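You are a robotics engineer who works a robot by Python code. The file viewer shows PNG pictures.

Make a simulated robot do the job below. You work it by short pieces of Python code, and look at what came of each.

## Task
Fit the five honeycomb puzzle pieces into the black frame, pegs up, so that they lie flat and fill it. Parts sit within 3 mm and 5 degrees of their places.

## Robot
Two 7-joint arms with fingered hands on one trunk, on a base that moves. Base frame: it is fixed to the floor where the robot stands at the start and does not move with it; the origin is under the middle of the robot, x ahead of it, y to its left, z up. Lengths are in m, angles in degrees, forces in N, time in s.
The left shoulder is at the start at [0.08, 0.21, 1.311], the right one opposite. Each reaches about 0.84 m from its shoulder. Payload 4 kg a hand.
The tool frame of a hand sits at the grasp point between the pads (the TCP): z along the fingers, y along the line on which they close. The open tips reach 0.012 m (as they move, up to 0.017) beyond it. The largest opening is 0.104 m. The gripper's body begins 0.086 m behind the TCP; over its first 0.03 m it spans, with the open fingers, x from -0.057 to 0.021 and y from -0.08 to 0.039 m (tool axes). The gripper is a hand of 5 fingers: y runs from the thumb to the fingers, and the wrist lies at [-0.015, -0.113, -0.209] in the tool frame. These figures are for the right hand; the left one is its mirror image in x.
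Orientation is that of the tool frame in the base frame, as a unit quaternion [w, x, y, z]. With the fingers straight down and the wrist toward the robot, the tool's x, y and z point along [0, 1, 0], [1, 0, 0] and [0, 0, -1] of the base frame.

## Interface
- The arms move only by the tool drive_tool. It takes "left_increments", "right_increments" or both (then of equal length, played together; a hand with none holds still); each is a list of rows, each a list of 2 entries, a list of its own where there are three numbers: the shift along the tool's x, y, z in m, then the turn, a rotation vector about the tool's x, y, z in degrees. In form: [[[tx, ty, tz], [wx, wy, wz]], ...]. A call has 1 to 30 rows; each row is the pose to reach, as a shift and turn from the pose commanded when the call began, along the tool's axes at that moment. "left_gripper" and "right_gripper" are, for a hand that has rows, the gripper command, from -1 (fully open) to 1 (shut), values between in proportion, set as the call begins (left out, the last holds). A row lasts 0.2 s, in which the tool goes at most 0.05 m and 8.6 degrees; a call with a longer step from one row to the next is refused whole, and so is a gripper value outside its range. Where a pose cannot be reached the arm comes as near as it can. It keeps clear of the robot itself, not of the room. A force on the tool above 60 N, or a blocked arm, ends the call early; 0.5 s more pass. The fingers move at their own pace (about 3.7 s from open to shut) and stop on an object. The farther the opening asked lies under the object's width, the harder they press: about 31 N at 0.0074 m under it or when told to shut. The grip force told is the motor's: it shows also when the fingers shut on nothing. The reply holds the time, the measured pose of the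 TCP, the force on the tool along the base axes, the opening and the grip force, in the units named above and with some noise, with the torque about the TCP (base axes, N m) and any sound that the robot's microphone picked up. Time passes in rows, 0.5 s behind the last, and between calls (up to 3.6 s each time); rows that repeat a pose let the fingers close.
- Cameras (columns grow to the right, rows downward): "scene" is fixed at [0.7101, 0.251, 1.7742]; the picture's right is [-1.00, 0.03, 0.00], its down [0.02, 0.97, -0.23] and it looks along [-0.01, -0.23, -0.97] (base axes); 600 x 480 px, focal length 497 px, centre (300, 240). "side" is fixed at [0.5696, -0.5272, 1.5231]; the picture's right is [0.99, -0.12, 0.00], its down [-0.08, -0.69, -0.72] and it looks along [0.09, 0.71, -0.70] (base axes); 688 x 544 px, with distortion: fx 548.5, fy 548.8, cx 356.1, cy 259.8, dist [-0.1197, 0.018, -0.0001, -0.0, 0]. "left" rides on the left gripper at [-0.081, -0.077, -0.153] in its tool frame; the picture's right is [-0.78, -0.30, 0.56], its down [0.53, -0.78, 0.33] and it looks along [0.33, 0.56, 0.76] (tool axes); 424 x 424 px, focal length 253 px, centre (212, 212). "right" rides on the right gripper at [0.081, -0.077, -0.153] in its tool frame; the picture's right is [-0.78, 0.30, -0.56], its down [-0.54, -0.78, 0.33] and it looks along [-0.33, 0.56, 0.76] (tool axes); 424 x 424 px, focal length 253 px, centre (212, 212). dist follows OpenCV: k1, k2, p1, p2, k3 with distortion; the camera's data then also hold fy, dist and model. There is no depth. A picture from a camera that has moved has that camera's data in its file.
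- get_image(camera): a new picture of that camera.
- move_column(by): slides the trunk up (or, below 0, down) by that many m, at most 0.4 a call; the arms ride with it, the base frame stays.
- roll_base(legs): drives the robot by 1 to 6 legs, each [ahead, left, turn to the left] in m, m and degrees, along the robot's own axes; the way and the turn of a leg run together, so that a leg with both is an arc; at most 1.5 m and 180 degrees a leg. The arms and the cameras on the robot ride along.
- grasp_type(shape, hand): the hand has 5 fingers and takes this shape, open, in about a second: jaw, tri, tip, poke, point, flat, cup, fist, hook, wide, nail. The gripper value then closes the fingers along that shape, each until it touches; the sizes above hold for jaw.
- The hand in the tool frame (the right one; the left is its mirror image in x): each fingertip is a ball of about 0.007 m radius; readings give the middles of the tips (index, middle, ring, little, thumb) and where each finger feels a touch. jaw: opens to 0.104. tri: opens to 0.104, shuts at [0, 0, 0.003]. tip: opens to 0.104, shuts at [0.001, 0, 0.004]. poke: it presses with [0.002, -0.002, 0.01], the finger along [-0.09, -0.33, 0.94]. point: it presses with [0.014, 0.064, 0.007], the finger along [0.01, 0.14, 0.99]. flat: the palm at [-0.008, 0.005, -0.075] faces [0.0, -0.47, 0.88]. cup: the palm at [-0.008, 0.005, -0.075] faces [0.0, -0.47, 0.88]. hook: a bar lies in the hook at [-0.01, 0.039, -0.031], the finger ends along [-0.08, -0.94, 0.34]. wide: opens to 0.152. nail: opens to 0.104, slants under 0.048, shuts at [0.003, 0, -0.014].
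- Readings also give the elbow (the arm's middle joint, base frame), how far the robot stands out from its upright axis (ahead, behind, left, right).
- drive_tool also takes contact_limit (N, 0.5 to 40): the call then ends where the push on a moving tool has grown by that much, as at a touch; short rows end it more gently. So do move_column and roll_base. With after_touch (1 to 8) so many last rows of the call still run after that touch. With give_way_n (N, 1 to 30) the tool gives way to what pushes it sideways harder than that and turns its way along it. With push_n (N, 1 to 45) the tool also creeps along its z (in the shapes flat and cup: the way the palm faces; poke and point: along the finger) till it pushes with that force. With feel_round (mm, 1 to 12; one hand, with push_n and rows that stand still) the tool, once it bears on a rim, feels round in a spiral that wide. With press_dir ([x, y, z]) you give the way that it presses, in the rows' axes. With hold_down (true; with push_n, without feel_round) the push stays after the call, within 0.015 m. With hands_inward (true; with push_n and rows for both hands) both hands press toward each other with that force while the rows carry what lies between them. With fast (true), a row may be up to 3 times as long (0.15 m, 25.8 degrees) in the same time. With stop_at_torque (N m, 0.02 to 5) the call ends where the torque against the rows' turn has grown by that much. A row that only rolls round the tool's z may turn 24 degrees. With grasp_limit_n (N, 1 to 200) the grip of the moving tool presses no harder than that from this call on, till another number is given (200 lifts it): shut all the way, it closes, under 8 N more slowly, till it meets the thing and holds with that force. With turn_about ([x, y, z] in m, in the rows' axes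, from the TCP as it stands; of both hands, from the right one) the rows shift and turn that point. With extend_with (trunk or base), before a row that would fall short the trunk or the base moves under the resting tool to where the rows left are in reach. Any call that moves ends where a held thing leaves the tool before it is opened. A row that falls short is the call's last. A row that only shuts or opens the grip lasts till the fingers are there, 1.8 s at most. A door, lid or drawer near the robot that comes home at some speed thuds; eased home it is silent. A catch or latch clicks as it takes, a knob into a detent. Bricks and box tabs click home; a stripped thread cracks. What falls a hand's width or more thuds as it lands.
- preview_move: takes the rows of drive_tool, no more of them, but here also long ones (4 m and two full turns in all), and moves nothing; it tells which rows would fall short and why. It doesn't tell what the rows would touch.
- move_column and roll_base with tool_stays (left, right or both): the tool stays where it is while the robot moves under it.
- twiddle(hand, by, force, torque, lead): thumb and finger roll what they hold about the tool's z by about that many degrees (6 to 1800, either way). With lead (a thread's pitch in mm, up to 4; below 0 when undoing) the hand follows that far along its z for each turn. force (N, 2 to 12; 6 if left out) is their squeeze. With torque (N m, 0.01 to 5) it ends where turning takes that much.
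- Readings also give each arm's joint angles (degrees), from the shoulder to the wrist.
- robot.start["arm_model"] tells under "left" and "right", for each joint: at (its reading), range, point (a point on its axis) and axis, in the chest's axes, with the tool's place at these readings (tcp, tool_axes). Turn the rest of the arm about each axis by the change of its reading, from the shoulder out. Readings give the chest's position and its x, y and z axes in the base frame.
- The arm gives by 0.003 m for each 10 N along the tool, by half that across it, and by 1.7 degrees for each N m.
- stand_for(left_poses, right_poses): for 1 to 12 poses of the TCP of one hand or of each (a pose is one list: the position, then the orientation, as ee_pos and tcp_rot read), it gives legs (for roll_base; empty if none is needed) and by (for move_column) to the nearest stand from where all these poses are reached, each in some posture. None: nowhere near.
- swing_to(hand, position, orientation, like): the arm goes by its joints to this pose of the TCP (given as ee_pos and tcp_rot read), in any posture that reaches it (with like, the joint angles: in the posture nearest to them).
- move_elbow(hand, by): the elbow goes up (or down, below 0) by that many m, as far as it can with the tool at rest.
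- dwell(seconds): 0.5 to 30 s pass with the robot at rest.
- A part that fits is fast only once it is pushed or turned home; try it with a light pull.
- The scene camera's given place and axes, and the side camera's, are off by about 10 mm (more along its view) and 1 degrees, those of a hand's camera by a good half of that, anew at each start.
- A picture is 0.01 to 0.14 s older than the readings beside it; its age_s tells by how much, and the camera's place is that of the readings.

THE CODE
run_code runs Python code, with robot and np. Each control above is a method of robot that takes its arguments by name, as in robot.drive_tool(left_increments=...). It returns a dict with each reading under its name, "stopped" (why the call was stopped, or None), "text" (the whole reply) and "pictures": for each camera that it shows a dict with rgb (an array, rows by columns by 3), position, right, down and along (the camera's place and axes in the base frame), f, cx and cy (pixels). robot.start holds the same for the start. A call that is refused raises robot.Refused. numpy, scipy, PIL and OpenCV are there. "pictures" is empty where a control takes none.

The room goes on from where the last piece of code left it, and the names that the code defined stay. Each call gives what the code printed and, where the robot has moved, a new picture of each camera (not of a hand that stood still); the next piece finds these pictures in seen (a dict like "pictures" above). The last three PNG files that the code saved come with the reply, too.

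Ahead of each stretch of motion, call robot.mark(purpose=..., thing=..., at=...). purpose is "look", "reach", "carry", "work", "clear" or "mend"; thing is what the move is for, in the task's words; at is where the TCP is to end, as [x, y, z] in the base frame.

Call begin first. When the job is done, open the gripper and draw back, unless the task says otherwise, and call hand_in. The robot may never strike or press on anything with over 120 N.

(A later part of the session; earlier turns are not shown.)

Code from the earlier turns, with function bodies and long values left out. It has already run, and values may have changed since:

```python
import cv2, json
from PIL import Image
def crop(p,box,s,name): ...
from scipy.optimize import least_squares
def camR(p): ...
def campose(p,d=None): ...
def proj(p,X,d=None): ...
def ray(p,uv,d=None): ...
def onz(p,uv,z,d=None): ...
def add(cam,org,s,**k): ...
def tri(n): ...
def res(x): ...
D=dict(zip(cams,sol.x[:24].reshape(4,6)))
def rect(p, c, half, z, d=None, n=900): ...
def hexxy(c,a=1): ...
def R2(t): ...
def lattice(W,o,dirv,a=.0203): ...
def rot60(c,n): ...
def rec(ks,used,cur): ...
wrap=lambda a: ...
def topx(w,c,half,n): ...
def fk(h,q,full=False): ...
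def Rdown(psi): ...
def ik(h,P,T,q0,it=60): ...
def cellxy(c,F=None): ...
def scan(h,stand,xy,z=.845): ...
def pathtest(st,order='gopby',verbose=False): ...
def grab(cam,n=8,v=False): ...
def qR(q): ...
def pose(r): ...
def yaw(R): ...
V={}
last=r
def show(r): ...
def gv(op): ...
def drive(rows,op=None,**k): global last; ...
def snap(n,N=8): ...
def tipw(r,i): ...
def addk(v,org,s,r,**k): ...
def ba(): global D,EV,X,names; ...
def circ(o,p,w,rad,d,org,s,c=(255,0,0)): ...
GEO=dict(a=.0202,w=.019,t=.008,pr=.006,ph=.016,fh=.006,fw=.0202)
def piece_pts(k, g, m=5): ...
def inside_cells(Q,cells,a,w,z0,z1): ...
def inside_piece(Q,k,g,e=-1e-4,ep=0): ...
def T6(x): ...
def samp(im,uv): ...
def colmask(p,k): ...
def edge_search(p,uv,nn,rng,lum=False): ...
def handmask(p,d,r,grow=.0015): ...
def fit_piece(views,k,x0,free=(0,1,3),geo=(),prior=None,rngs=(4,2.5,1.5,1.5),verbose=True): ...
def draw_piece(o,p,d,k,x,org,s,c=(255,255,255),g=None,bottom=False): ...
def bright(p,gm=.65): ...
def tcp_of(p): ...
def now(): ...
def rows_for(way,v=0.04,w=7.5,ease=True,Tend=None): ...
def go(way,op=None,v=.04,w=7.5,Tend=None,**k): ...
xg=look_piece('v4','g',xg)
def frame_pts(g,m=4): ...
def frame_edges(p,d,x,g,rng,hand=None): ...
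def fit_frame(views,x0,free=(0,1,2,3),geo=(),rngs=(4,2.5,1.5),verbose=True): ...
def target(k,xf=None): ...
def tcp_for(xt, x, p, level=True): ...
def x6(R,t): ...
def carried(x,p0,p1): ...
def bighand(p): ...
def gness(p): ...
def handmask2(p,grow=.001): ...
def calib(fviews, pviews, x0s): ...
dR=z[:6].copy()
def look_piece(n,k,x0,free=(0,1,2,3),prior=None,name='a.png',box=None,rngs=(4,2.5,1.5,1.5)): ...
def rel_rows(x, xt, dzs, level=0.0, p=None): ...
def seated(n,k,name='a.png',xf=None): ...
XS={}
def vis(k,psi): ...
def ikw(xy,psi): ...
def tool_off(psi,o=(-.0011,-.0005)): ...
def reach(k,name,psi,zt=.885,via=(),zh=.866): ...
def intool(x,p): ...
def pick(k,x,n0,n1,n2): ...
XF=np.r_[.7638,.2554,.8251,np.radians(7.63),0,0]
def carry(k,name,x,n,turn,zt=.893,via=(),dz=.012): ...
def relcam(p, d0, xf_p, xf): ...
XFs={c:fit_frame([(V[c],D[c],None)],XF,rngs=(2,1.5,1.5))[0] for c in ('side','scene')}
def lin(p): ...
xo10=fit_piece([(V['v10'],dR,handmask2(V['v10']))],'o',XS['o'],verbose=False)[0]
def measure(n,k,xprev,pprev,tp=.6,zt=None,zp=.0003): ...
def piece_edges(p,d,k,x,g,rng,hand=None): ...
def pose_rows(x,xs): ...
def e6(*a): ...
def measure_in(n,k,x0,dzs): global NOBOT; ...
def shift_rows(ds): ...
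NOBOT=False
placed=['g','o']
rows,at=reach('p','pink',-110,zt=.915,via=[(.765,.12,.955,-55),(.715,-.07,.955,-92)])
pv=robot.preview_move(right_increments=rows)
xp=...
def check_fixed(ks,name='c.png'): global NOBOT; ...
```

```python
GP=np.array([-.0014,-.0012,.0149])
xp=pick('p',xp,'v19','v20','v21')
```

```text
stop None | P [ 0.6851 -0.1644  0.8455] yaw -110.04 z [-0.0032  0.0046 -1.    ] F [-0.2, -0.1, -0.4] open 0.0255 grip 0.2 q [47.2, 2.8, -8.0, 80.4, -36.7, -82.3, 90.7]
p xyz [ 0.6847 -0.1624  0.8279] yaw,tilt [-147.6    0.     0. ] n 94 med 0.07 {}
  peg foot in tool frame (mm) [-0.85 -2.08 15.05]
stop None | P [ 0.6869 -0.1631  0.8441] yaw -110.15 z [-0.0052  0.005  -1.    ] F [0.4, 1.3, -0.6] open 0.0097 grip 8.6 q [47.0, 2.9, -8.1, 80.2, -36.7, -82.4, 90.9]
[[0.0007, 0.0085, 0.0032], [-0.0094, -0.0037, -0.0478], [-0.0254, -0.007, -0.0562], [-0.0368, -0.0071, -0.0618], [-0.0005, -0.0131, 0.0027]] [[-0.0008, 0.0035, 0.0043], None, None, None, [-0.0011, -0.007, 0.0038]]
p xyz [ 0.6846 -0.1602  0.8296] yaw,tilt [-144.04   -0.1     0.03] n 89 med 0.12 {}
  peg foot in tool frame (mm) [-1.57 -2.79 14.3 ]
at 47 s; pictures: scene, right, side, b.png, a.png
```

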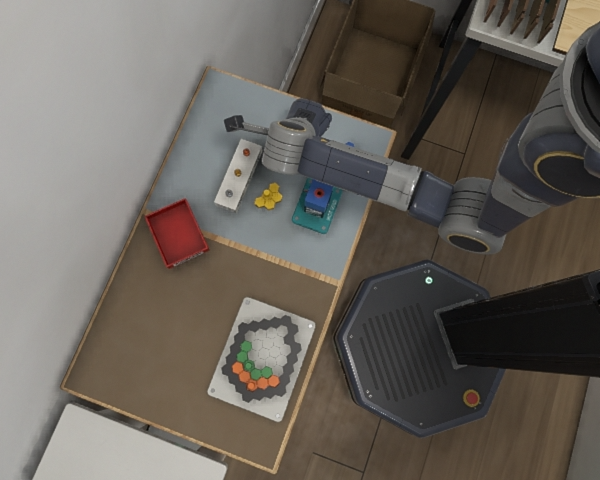

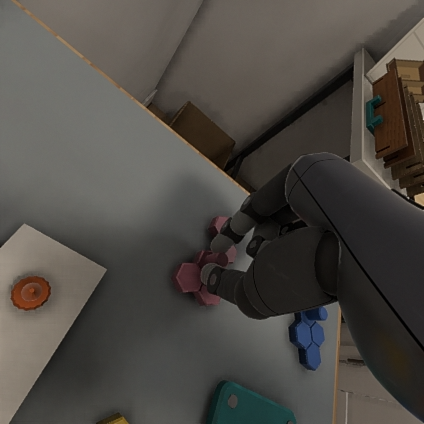

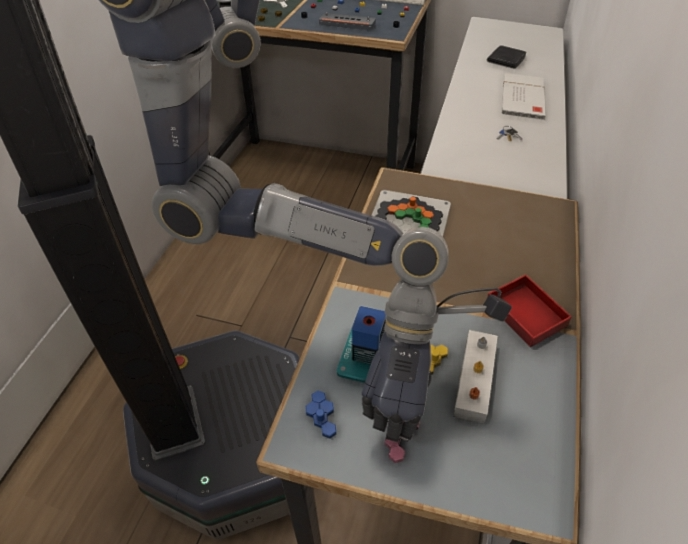

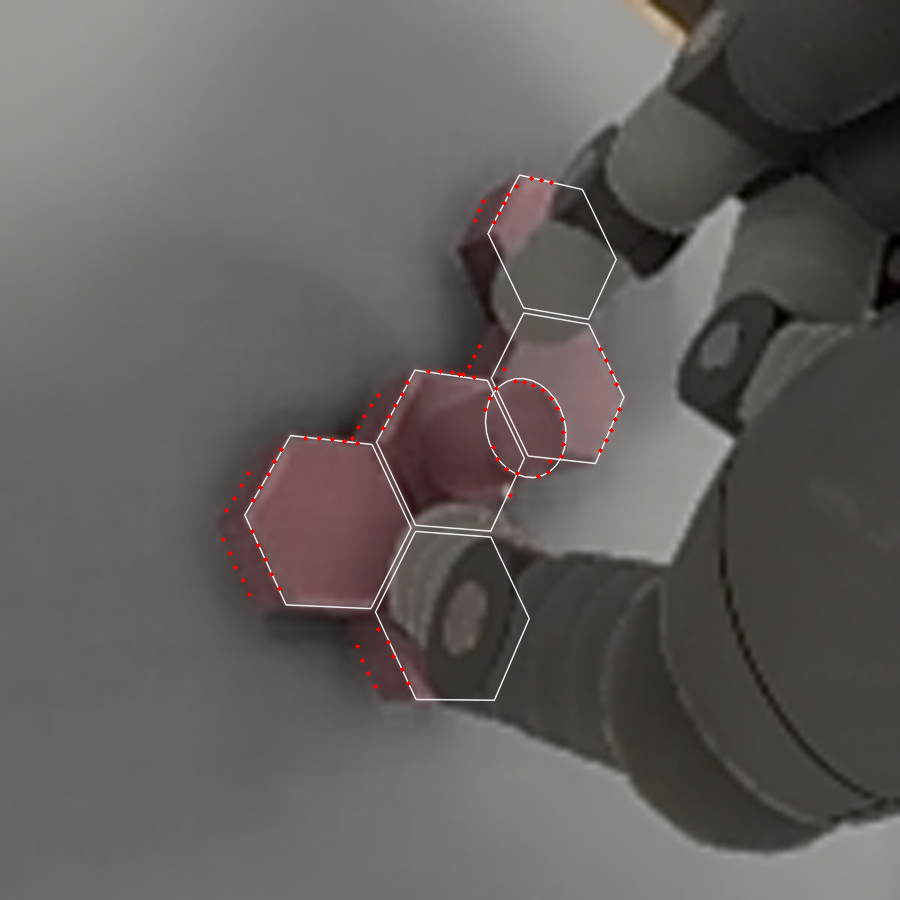

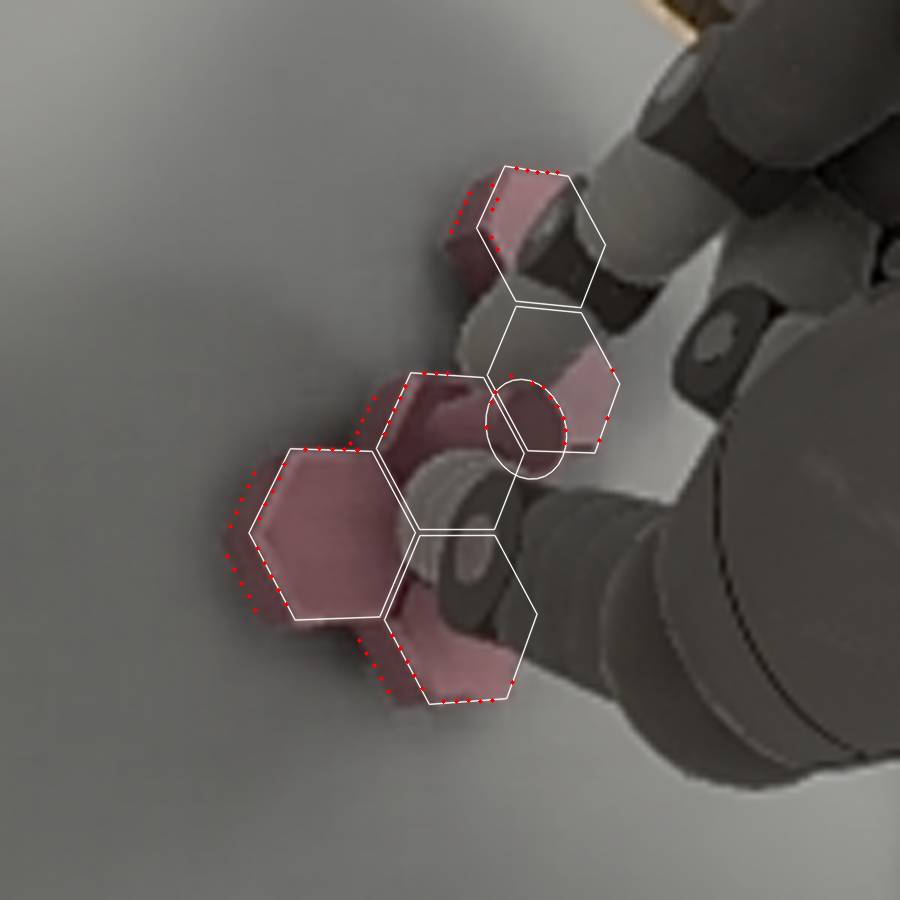

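```python
def carry2(k,x,n,turn,via,zt=.887,off=(0,0)):
    Pt,Rt=tcp_for(target(k),x,V[n],False); P,R=now(); y0=yaw(R); y1=y0+turn; y1=y1+wrap(yaw(Rt)-y1)
    way=[(P[0],P[1],.872,y0+np.sign(turn)*3)]+[(a,b,c,y0+(y1-y0)*f) for a,b,c,f in via]+[(Pt[0]+off[0],Pt[1]+off[1],zt,y1)]
    return rows_for(way,v=np.array([.014]+[.033]*(1+len(via))),w=8.1,Tend=Rt),Pt,y1
rows,Pt,y1=carry2('p',xp,'v21',212,[(.70,-.14,.945,.14),(.735,-.04,.96,.38),(.765,.12,.94,.72)],off=(-.0005,-.001))
pv=robot.preview_move(right_increments=rows); print(len(rows),Pt,y1,pv['text'][:200])
if pv['text'].startswith('every row'):
    robot.mark(purpose='carry',thing='pink puzzle piece',at=Pt.tolist())
    drive(rows); x,xt=measure('v22','p',xp,V['v21'],zp=.00015)
```

```text
29 [0.7738 0.242  0.8469] 101.55177344429858 right hand would fall short: row 25, 26, 27, 28, 29 (row 25: joint 7 at its end (1 is at the shoulder); short by 0.004 m and 97.0 degrees; another posture of the arm reaches the last pose; with extend
at 47 s; pictures: scene, side
```

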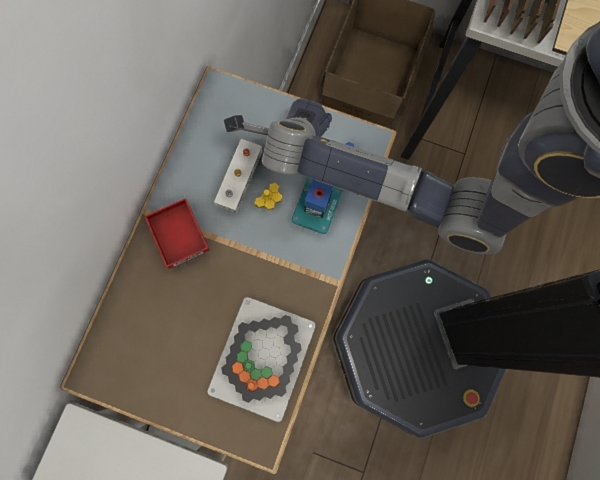

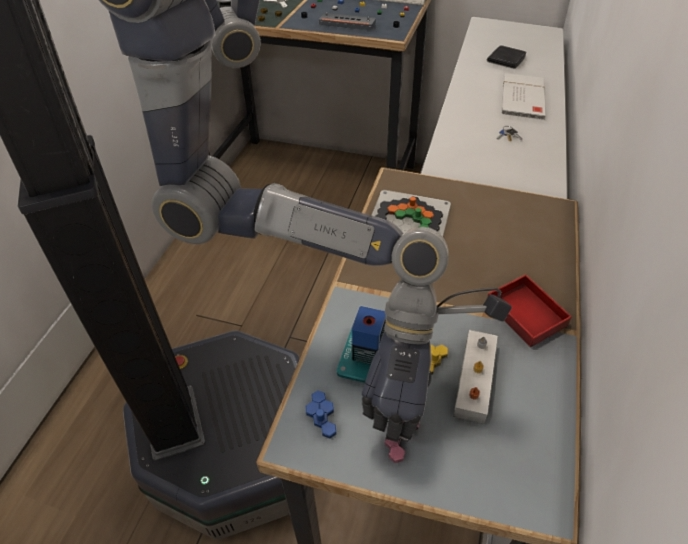

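```python
print([np.round(r_[1],1).tolist() for r_ in rows[22:27]])
def unwrap(rows):
    prev=np.zeros(3); out=[]
    for t,w in rows:
        w=np.array(w); n=np.linalg.norm(w)
        if n>1 and np.linalg.norm(w-w/n*360-prev)<np.linalg.norm(w-prev): w=w-w/n*360
        out.append([t,w.tolist()]); prev=w
    return out
rows=unwrap(rows)
pv=robot.preview_move(right_increments=rows); print(len(rows),pv['text'][:400])
if pv['text'].startswith('every row'):
    robot.mark(purpose='carry',thing='pink puzzle piece',at=Pt.tolist())
    drive(rows); x,xt=measure('v22','p',xp,V['v21'],zp=.00015)
```

```text
[[-1.0, -0.4, -167.5], [-1.0, -0.4, -175.5], [1.0, 0.4, 176.4], [1.0, 0.4, 168.4], [0.9, 0.4, 160.4]]
29 every row is in reach
right fingertips at the last pose, as now bent (base frame): [[0.769, 0.251, 0.883], [0.781, 0.241, 0.934], [0.798, 0.241, 0.942], [0.809, 0.243, 0.949], [0.775, 0.23, 0.883]]
stop None | P [0.7698 0.2416 0.887 ] yaw 101.82 z [ 0.0086 -0.0051 -1.    ] F [-0.5, 0.0, 0.6] open 0.0087 grip 10.1 q [20.5, 18.1, -21.4, 72.6, 43.2, -87.2, -88.2]
p xyz [0.7731 0.2392 0.8722] yaw,tilt [71.06 -3.95  0.76] n 85 med 0.09 {}
  peg foot in tool frame (mm) [-2.19 -3.31 14.24]
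p xyz [0.7734 0.2396 0.8721] yaw,tilt [71.47 -3.22  0.36] n 83 med 0.07 {'w': np.float64(19.65), 't': np.float64(8.08)}
  intool [-2.59 -2.97 14.34]
frame xyz [0.7641 0.254  0.8259] yaw,tilt [7.66 0.   0.  ] n 278 med 0.12 {}
  ERR mm [-2.95  1.44 38.63] yaw 3.82
at 53 s; pictures: scene, right, side, a.png
```

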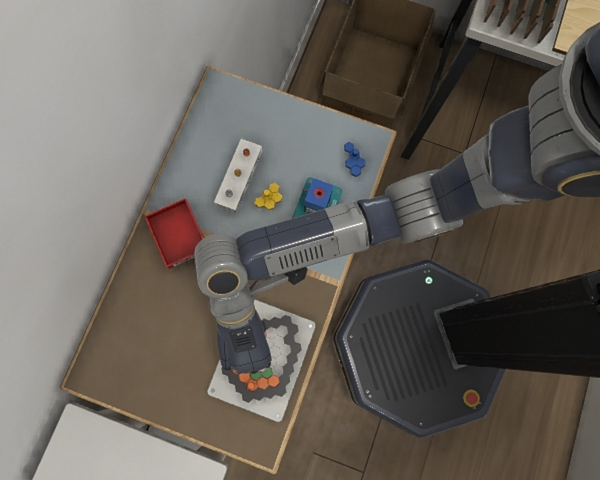

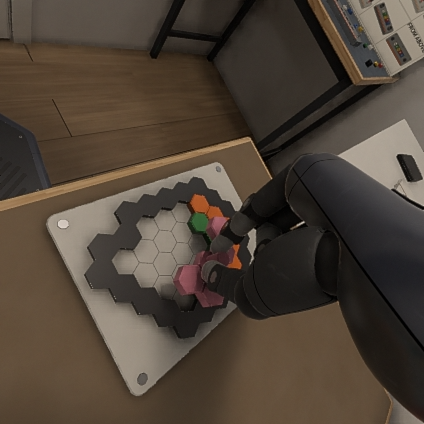

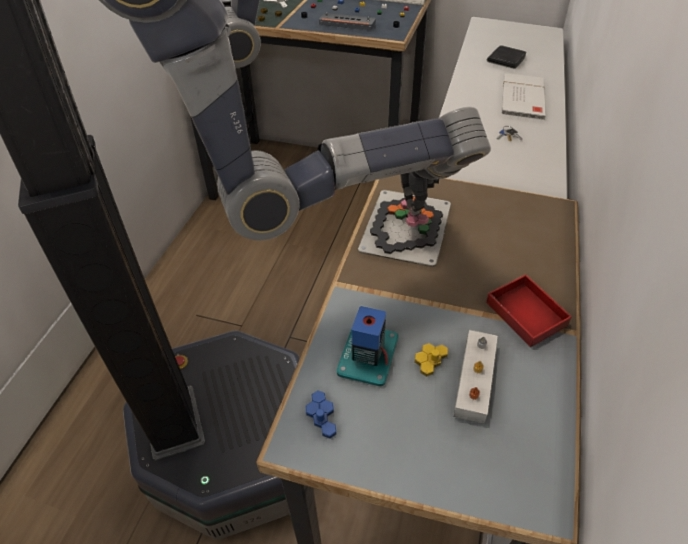

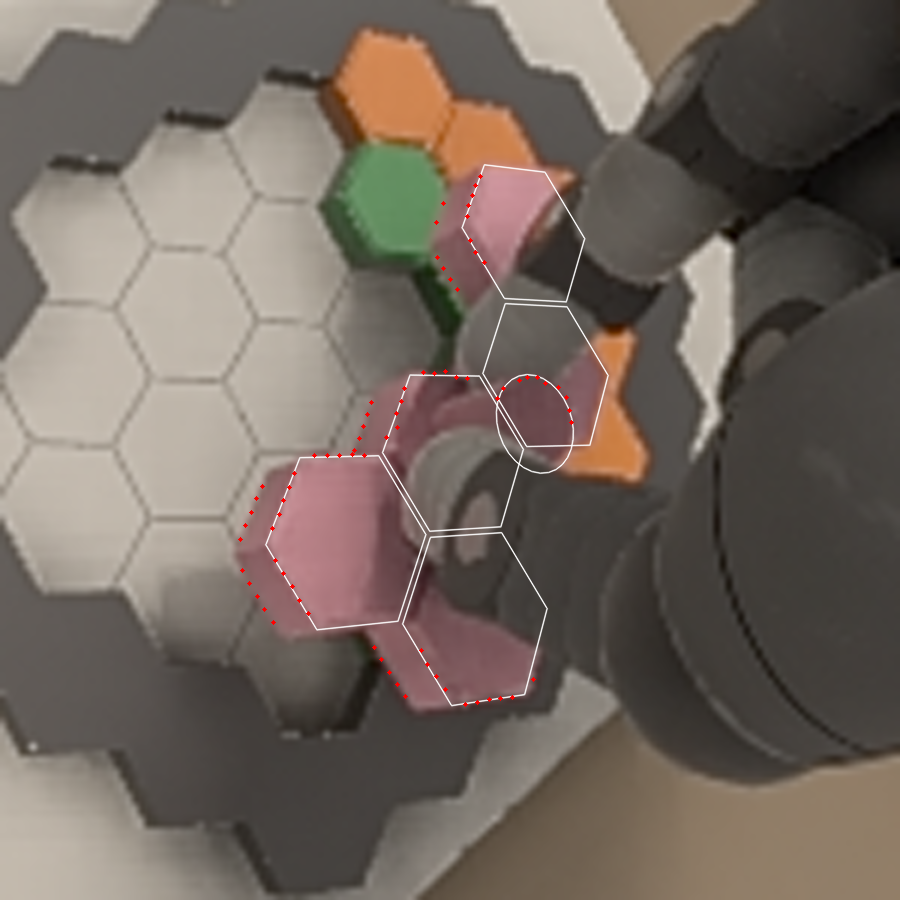

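```python
def colmask(p,k):
    h,s,v=cv2.split(cv2.cvtColor(p['f32']/255,cv2.COLOR_RGB2HSV)); so=.66 if p.get('cam','right')=='right' else .55
    return {'g':(h>75)&(h<160)&(s>.25),'o':(h>8)&(h<32)&(s>so),'y':(h>38)&(h<62)&(s>.55),'b':(h>200)&(h<240)&(s>.3),'p':((h>315)|(h<6))&(s>.2)}[k]
def fit2(views,k,x0,prior,rngs=(3,2,1.5,1.2),xs=None):
    # silhouettes fix the pose; the near top edges and the silhouette's blur each get an offset of their own
    x=np.array(x0 if xs is None else xs,float); pts,tan,kind,out=piece_pts(k,GEO); nv=len(views); b=np.zeros(2*nv)
    for rng in rngs:
        E=[piece_edges(p,d,k,x,GEO,rng,h) for p,d,h in views]
        def res(z):
            R,t=T6(z[:6]); W=pts@R.T+t; r=[]
            for i,((p,d,h),(ok,e,nn,kd)) in enumerate(zip(views,E)):
                w=np.linalg.norm(nn[ok],axis=1); sil=w>.9
                r.append((((proj(p,W[ok],d)-e[ok])*nn[ok]).sum(1)/w+np.where(sil,z[6+2*i],z[7+2*i]))*np.where(sil,1,.5))
            r=np.concatenate(r); r=np.sign(r)*np.sqrt(2*(np.sqrt(1+(r/.2)**2)-1))*.7
            return np.r_[r,(z[:6]-x0)/prior,z[6:]/np.tile([.15,.6],nv)]
        s=least_squares(res,np.r_[x,b],x_scale=np.r_[[1e-3]*3,[.01]*3,[.3]*2*nv]); x=s.x[:6]; b=s.x[6:]
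    sd=np.sqrt(np.diag(np.linalg.inv(s.jac.T@s.jac)))
    return x,b,sd,E
def measure2(n,k,x0,zt,tp=4,zp=.0003,side=False,name='a.png'):
    p=V[n] if n in V else snap(n); x0=np.array(x0); xs=x0.copy(); x0[2]+=intool(x0,p)[2]-zt
    xf=fit_frame([(p,dR,bighand(p))],XF,verbose=False)[0]; xt=target(k,xf)
    vws=[(p,dR,handmask2(p))]
    x,b,sd,E=fit2(vws,k,x0,np.array([.005,.005,zp,.2,np.radians(tp),np.radians(tp)]),xs=xs)
    print(n,'ERR mm',((x[:3]-xt[:3])*1e3).round(2),'yaw',round(wrap(np.degrees(x[3]-xt[3])),2),'tilt',np.degrees(x[4:]).round(2),'b',b.round(2),'intool',(intool(x,p)*1e3).round(2),'sd',(sd[:3]*1e3).round(2),np.degrees(sd[3:6]).round(2))
    c=proj(p,x[:3],dR)[0].astype(int); box=(c[0]-70,c[1]-70,c[0]+70,c[1]+70)
    o=crop(bright(p),box,7,name); draw_piece(o,p,dR,k,x,box[:2],7)
    for kk in placed: draw_piece(o,p,dR,kk,target(kk,xf),box[:2],7,c=(0,255,255))
    for u in (E[0][1][E[0][0]]-box[:2])*7: cv2.circle(o,(int(u[0]),int(u[1])),2,(255,0,0) if k in 'bg' else (0,0,255),-1)
    Image.fromarray(o).save(name)
    return x,xt
for zp in (.0001,.0005,.003): x2,xt=measure2('v22','p',x,.0143,zp=zp)
x2,xt=measure2('v22','p',x,.0143)
print(last['right_fingertips'],last.get('right_touch'))
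for n,k,xx in (('v20','p',XS['p']),('v21','p',xp),('v11','o',xo10),('v4','g',xg)):
    xx=fit_piece([(V[n],dR,handmask2(V[n]))],k,xx,free=(0,1,2,3),rngs=(5,3,2),verbose=False)[0]
    a,b,sd,E=fit2([(V[n],dR,handmask2(V[n]))],k,xx,np.array([.005,.005,.003,.2,.07,.07])); print(n,(intool(a,V[n])*1e3).round(2),np.degrees(a[3:]).round(2),b.round(2),(sd[:3]*1e3).round(2))
box=(165,210,245,315)
a=crop(bright(V['v21'],.55),box,9,'b.png');b=crop(bright(V['v22'],.55),box,9,'b.png')
Image.fromarray(np.hstack([a,b])).save('b.png')
```

```text
v22 ERR mm [-3.2   1.16 38.66] yaw 3.68 tilt [-3.78  1.1 ] b [0.17 0.03] intool [-2.28 -3.2  14.29] sd [0.08 0.09 0.1 ] [0.24 0.34 0.55]
v22 ERR mm [-3.24  1.11 38.79] yaw 3.65 tilt [-3.82  1.06] b [0.16 0.03] intool [-2.23 -3.24 14.16] sd [0.2  0.22 0.4 ] [0.24 0.38 0.54]
v22 ERR mm [-3.37  0.96 39.07] yaw 3.62 tilt [-3.98  1.05] b [0.13 0.01] intool [-2.08 -3.37 13.88] sd [0.31 0.35 0.65] [0.25 0.45 0.54]
v22 ERR mm [-3.22  1.14 38.71] yaw 3.7 tilt [-3.76  1.06] b [0.17 0.02] intool [-2.26 -3.22 14.24] sd [0.15 0.16 0.27] [0.24 0.36 0.54]
[[0.0007, 0.0092, 0.0034], [-0.0096, -0.0034, -0.0573], [-0.0249, -0.0037, -0.0642], [-0.0368, -0.0058, -0.07], [0.0011, -0.0121, 0.002]] [[-0.0007, 0.0041, 0.0042], None, None, None, [-0.0012, -0.0063, 0.003]]
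v20 [-1.33 -1.62 16.07] [-147.56   -0.36    0.31] [ 0.11 -0.02] [0.37 0.16 0.61]
v21 [-2.03 -2.44 15.17] [-143.91   -0.41    0.2 ] [ 0.13 -0.06] [0.42 0.14 0.66]
v11 [-1.71 -0.34 15.27] [-61.85   0.25   0.59] [0.1  0.15] [0.23 0.17 0.4 ]
v4 [-0.32  0.   14.87] [3.23 0.38 0.11] [-0.06  0.11] [0.06 0.2  0.31]
at 53 s; pictures: a.png, b.png
```

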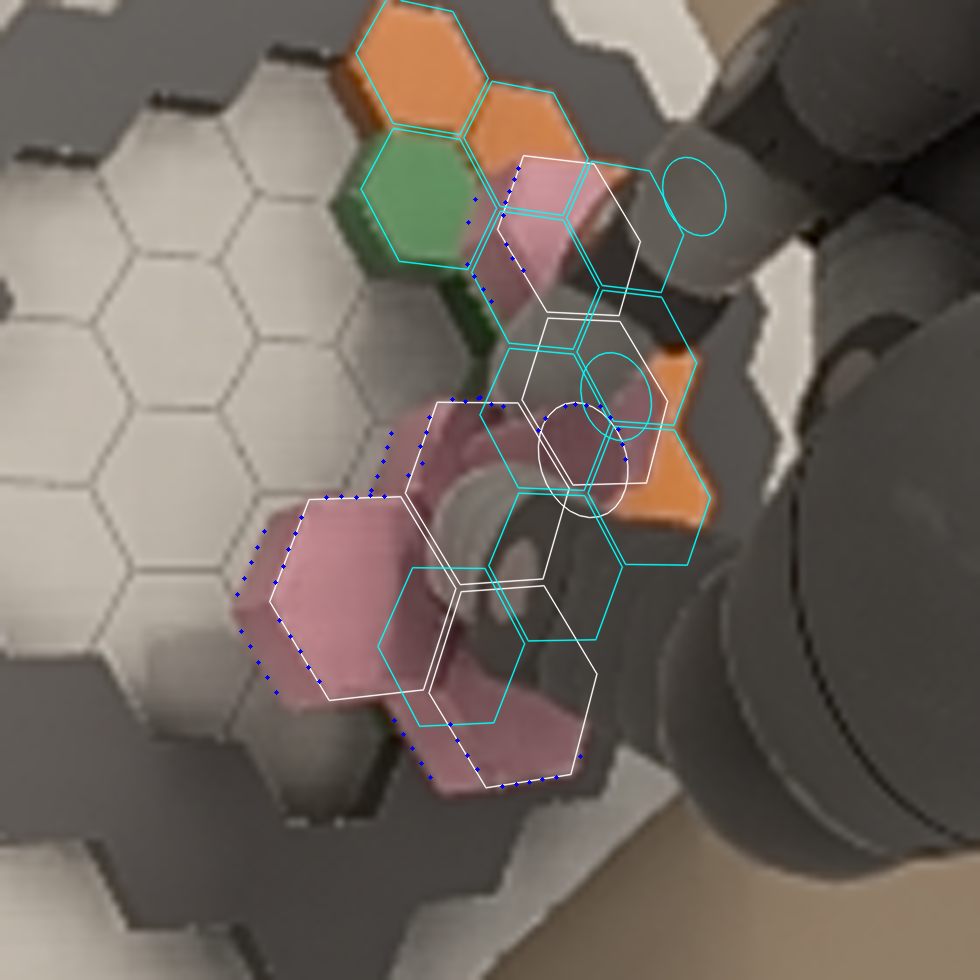

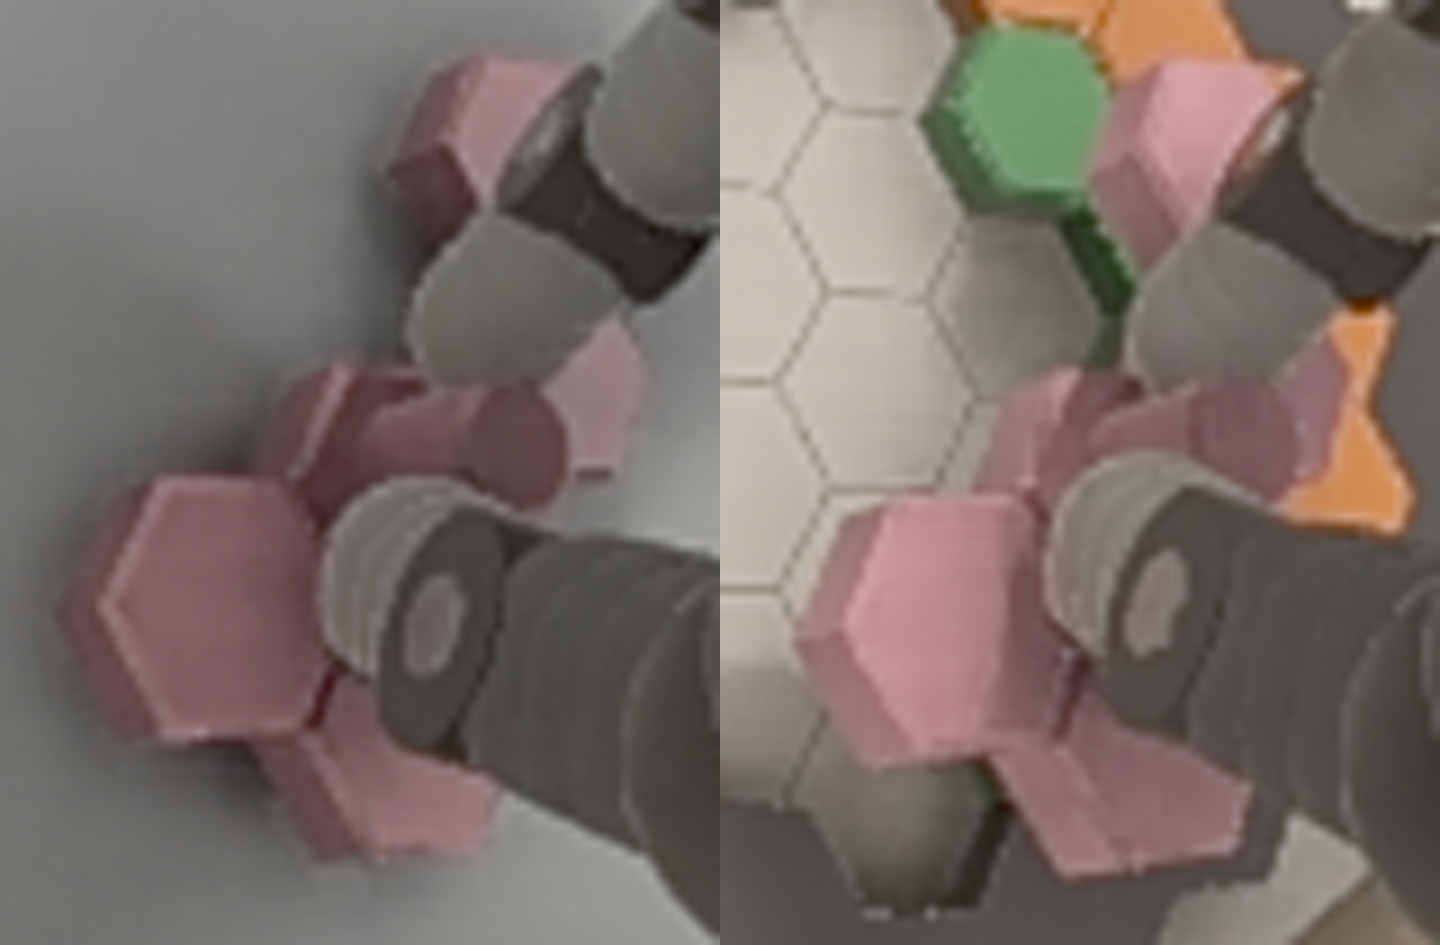

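```python
def near(x,xt): x=np.array(x); x[3]=xt[3]+np.radians(wrap(np.degrees(x[3]-xt[3]))); return x
def descend(x,xt,e,fs=((.5,.25),(.9,.6),(1,.88),(1,1))):
    x=near(x,xt); goal=xt+e; xs=[]
    for f,fz in fs:
        a=x+(goal-x)*f; a[2]=x[2]+(goal[2]-x[2])*fz; xs.append(a)
    return pose_rows(x,xs)
drive(descend(x2,xt,e6(-.3,-.7,10.5,0,-.7,0)))
snap('v23'); x,xt=measure2('v23','p',carried(x2,V['v22'],V['v23']),.0143)
```

```text
stop None | P [0.7746 0.2393 0.8583] yaw 98.20 z [ 0.0305  0.0503 -0.9983] F [0.1, 0.3, 0.0] open 0.0087 grip 10.1 q [21.6, 15.7, -19.7, 68.6, 45.1, -80.8, -92.7]
v23 ERR mm [ 0.6  -0.72 10.06] yaw -0.09 tilt [-0.94 -0.54] b [ 0.25 -0.11] intool [-2.2  -3.26 14.31] sd [0.15 0.16 0.27] [0.14 0.22 0.41]
at 54 s; pictures: scene, right, side, a.png
```

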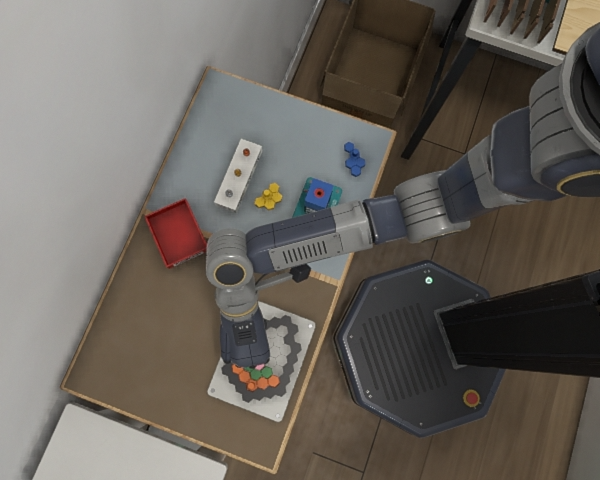

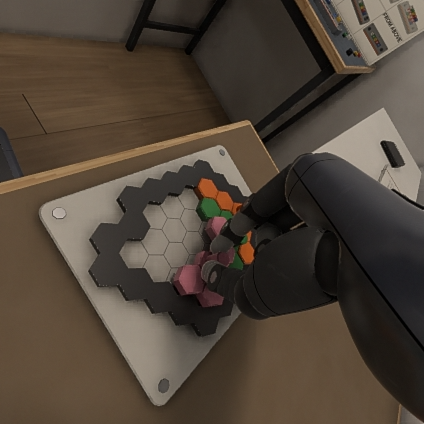

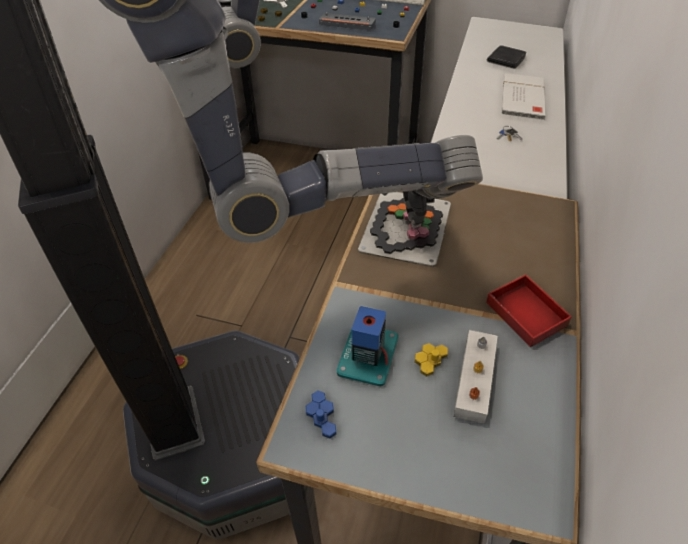

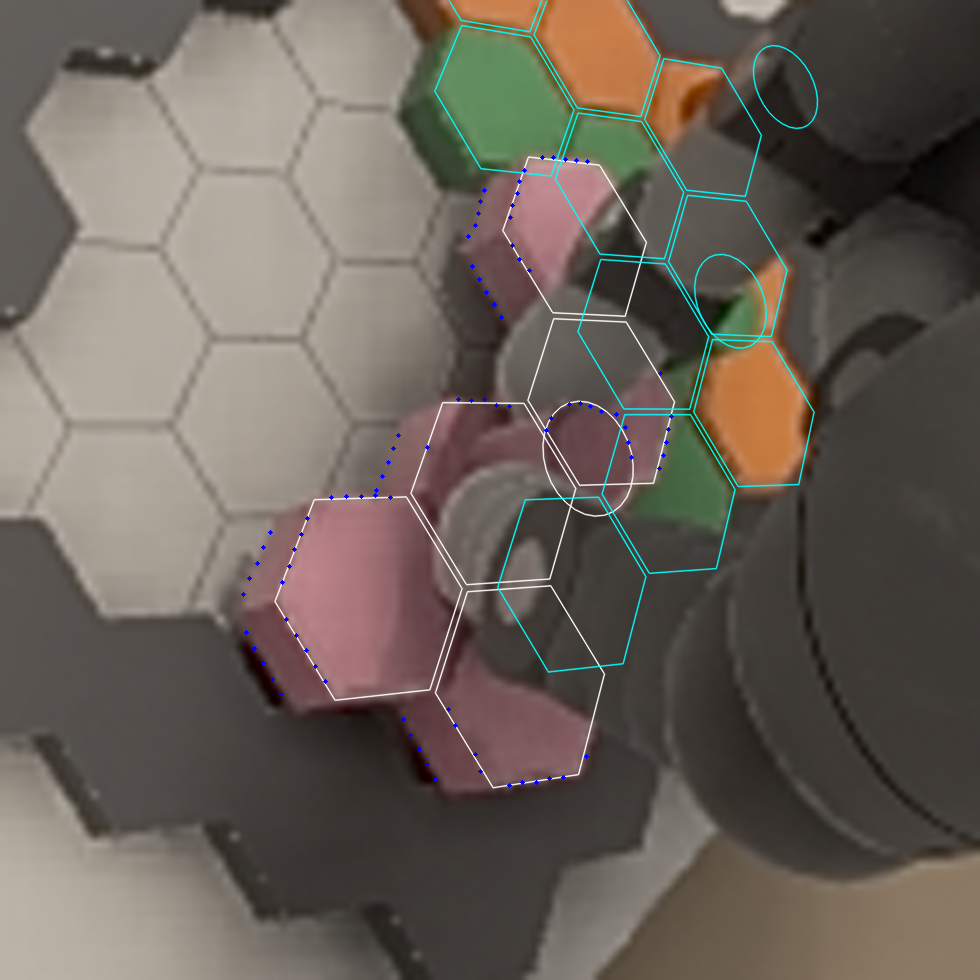

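```python
xm=near(x,xt)+e6(.13,.13,-.25,0,0,.3)
drive(pose_rows(xm,[xt+e6(-.6,-1,8.8,0,-.9,0),xt+e6(-.6,-1,6.7,0,-.9,0),xt+e6(-.2,.5,6.4,0,-.8,0),xt+e6(-.2,.5,5,0,-.5,0),xt+e6(-.2,.4,3.5,0,-.3,0)]),contact_limit=3)
snap('v24'); NOBOT=True; x,xt=measure2('v24','p',carried(x,V['v23'],V['v24']),.0145); NOBOT=False
```

```text
stop None | P [0.7733 0.2409 0.8523] yaw 98.08 z [ 0.0241  0.0558 -0.9981] F [-1.0, -0.4, 0.4] open 0.0087 grip 9.8 q [21.4, 16.0, -19.5, 66.9, 45.9, -80.0, -93.6]
v24 ERR mm [0.31 0.62 3.78] yaw 0.7 tilt [-0.95 -2.48] b [ 0.25 -0.03] intool [-2.98 -3.25 14.4 ] sd [0.18 0.18 0.28] [0.19 0.25 0.46]
at 56 s; pictures: scene, right, side, a.png
```

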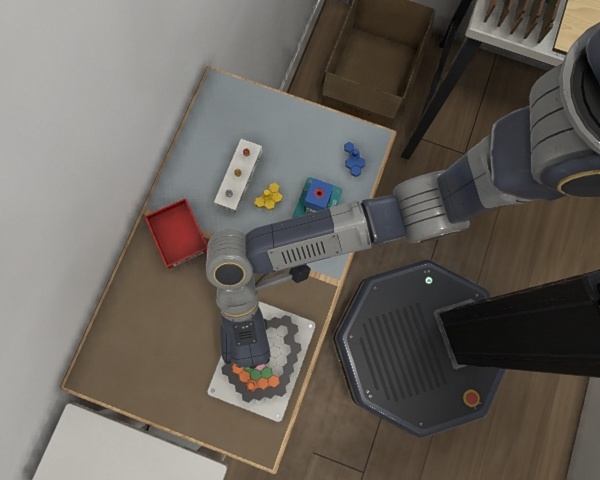

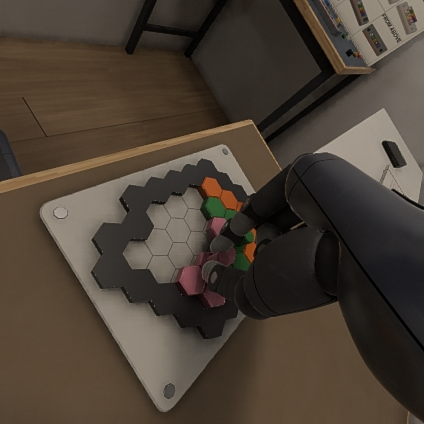

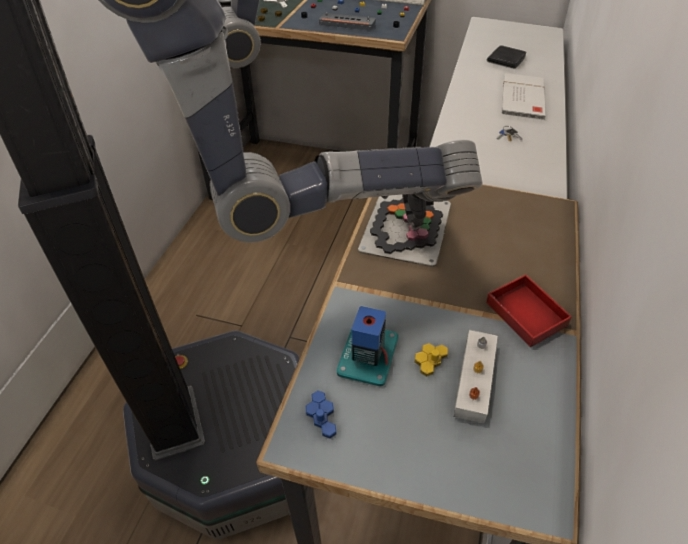

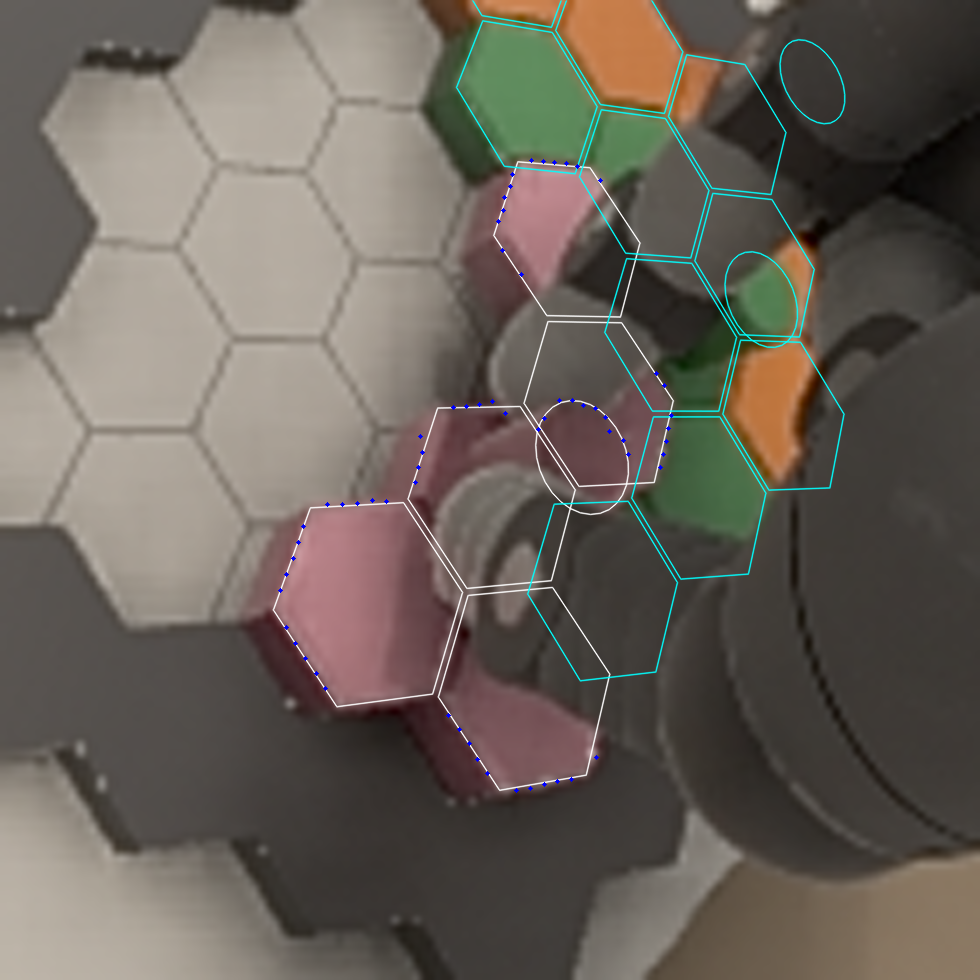

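```python
xm=near(x,xt)
drive(pose_rows(xm,[xt+e6(-.45,.6,3.9,.2,-.8,-2),xt+e6(-.45,.5,2.6,.1,-.5,-1.6),xt+e6(-.3,.45,1.2,0,-.3,-1.2),xt+e6(-.15,.4,-.3,0,-.2,-1)]),contact_limit=3)
snap('v25'); NOBOT=True; x,xt=measure2('v25','p',carried(x,V['v24'],V['v25']),.0145); NOBOT=False
```

```text
stop None | P [0.7732 0.2414 0.8472] yaw 97.48 z [ 0.0013  0.0722 -0.9974] F [-0.2, -0.5, 1.6] open 0.0087 grip 9.8 q [21.4, 16.7, -19.0, 64.7, 47.2, -80.1, -94.0]
v25 ERR mm [0.23 0.64 0.15] yaw 0.91 tilt [ 1.39 -0.91] b [0.3  0.03] intool [-2.98 -2.91 14.42] sd [0.18 0.19 0.28] [0.2  0.3  0.56]
at 57 s; pictures: scene, right, side, a.png
```

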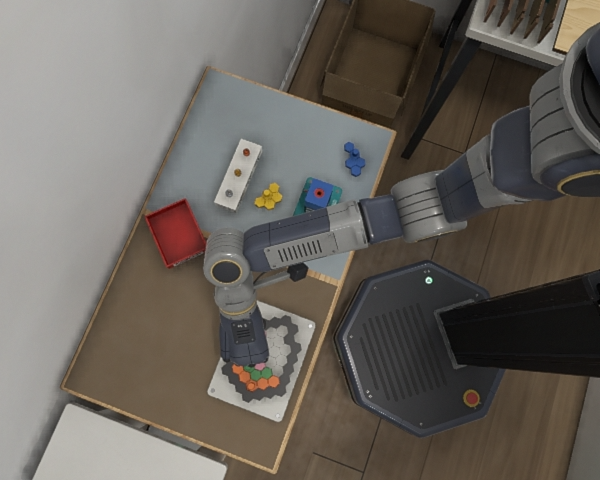

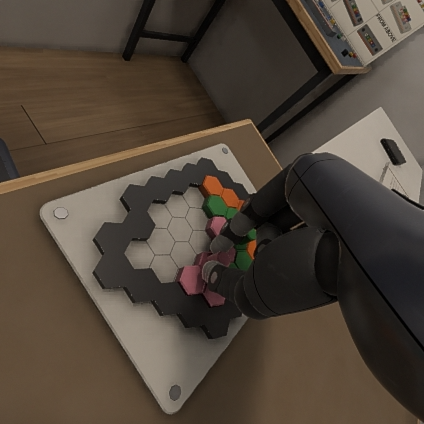

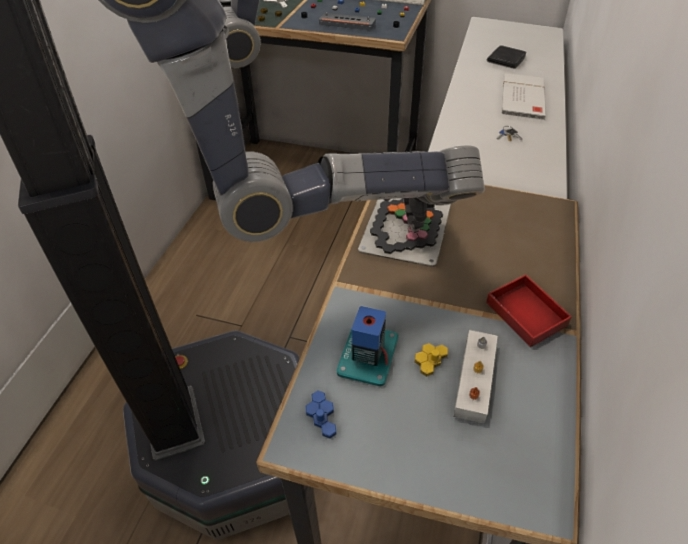

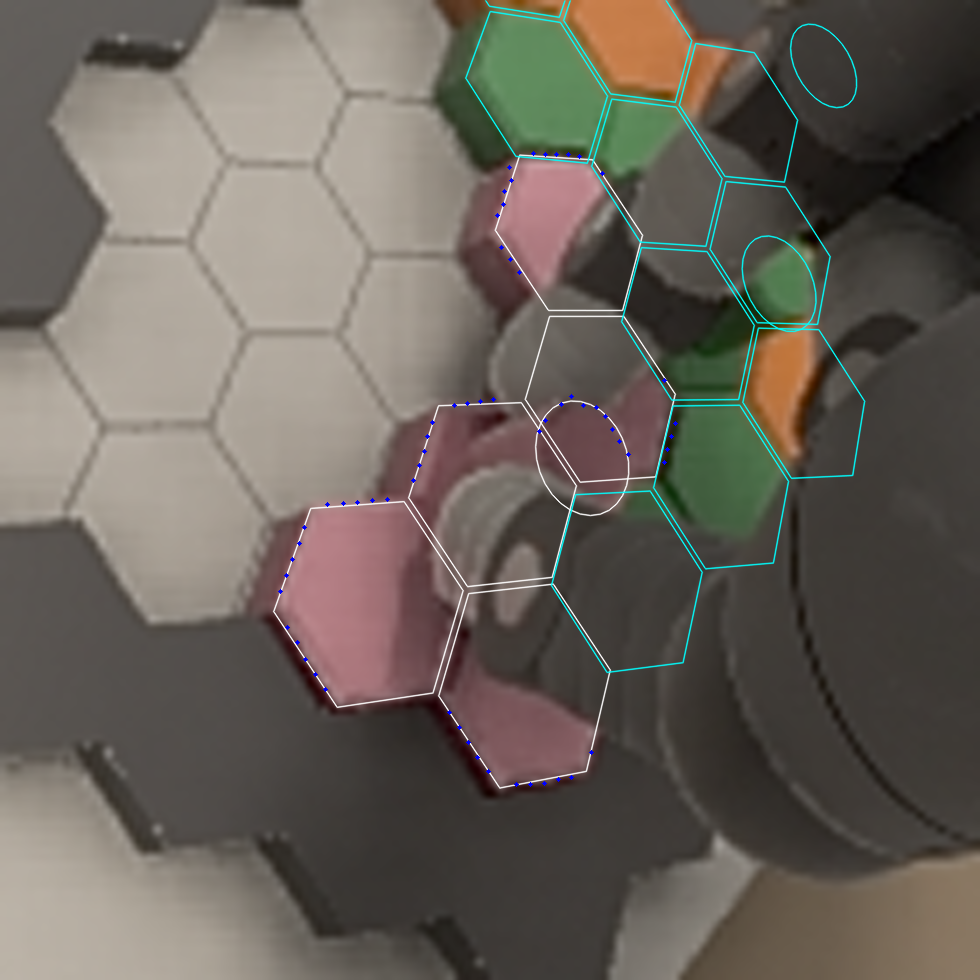

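```python
robot.mark(purpose='clear',thing='pink puzzle piece',at=[0.773,0.241,0.88])
drive([[[0,0,0],[0,0,0]]],op=0.023)
snap('v26'); NOBOT=True; seated('v26','p',name='b.png'); NOBOT=False
placed=['g','o','p']
rows,at=reach('b','blue',-27,zt=.905,via=[(.70,.11,.955,58),(.60,-.075,.96,-5)])
pv=robot.preview_move(right_increments=rows); print(len(rows),pv['text'][:300])
if pv['text'].startswith('every row'):
    robot.mark(purpose='reach',thing='blue puzzle piece',at=at)
    drive(rows); snap('v27'); xb=look_piece('v27','b',XS['b'],rngs=(6,4,3,2,1.5))
_=check_fixed(placed)
```

```text
stop None | P [0.773  0.2416 0.847 ] yaw 97.48 z [-0.0007  0.0721 -0.9974] F [-0.1, 0.0, 0.8] open 0.0224 grip 0.0 q [21.4, 16.7, -19.1, 64.8, 47.2, -80.1, -94.0]
p xyz [0.7774 0.2395 0.8324] yaw,tilt [68.43  0.    0.  ] n 73 med 0.23 {}
  peg foot in tool frame (mm) [-3.73 -2.54 14.43]
  seated ERR mm [0.73 1.36 0.  ] yaw 0.84
22 every row is in reach
right fingertips at the last pose, as now bent (base frame): [[0.59, -0.137, 0.863], [0.567, -0.134, 0.917], [0.556, -0.147, 0.923], [0.549, -0.158, 0.93], [0.557, -0.12, 0.864]]
stop None | P [ 0.5726 -0.1287  0.8668] yaw -27.07 z [ 0.0045  0.0004 -1.    ] F [-0.2, 1.6, -0.3] open 0.0224 grip 0.0 q [69.0, -25.2, 16.6, 104.3, 37.6, -55.2, -55.3]
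b xyz [ 0.572  -0.1308  0.8276] yaw,tilt [-59.58   0.     0.  ] n 91 med 0.11 {}
  peg foot in tool frame (mm) [-1.17 -0.01 38.42]
g [-0.02  0.51  0.  ] 0.07 [0. 0.] [101]
g [-0.52  0.6   0.  ] 0.24 [0. 0.] [85]
g [-0.16  0.52  0.4 ] 0.04 [ 0.52 -0.62] [102, 83]
o [-0.34  0.08  0.  ] 0.49 [0. 0.] [88]
o [-0.12  0.5   0.  ] 0.21 [0. 0.] [83]
o [-0.32  0.03  0.79] 0.38 [ 0.76 -0.36] [100, 83]
p [0.23 0.57 0.  ] 0.44 [0. 0.] [97]
p [0.49 1.63 0.  ] 1.11 [0. 0.] [77]
p [0.2  0.58 0.41] 0.64 [ 0.19 -0.08] [98, 77]
at 64 s; pictures: scene, right, side, b.png, a.png, c.png
```

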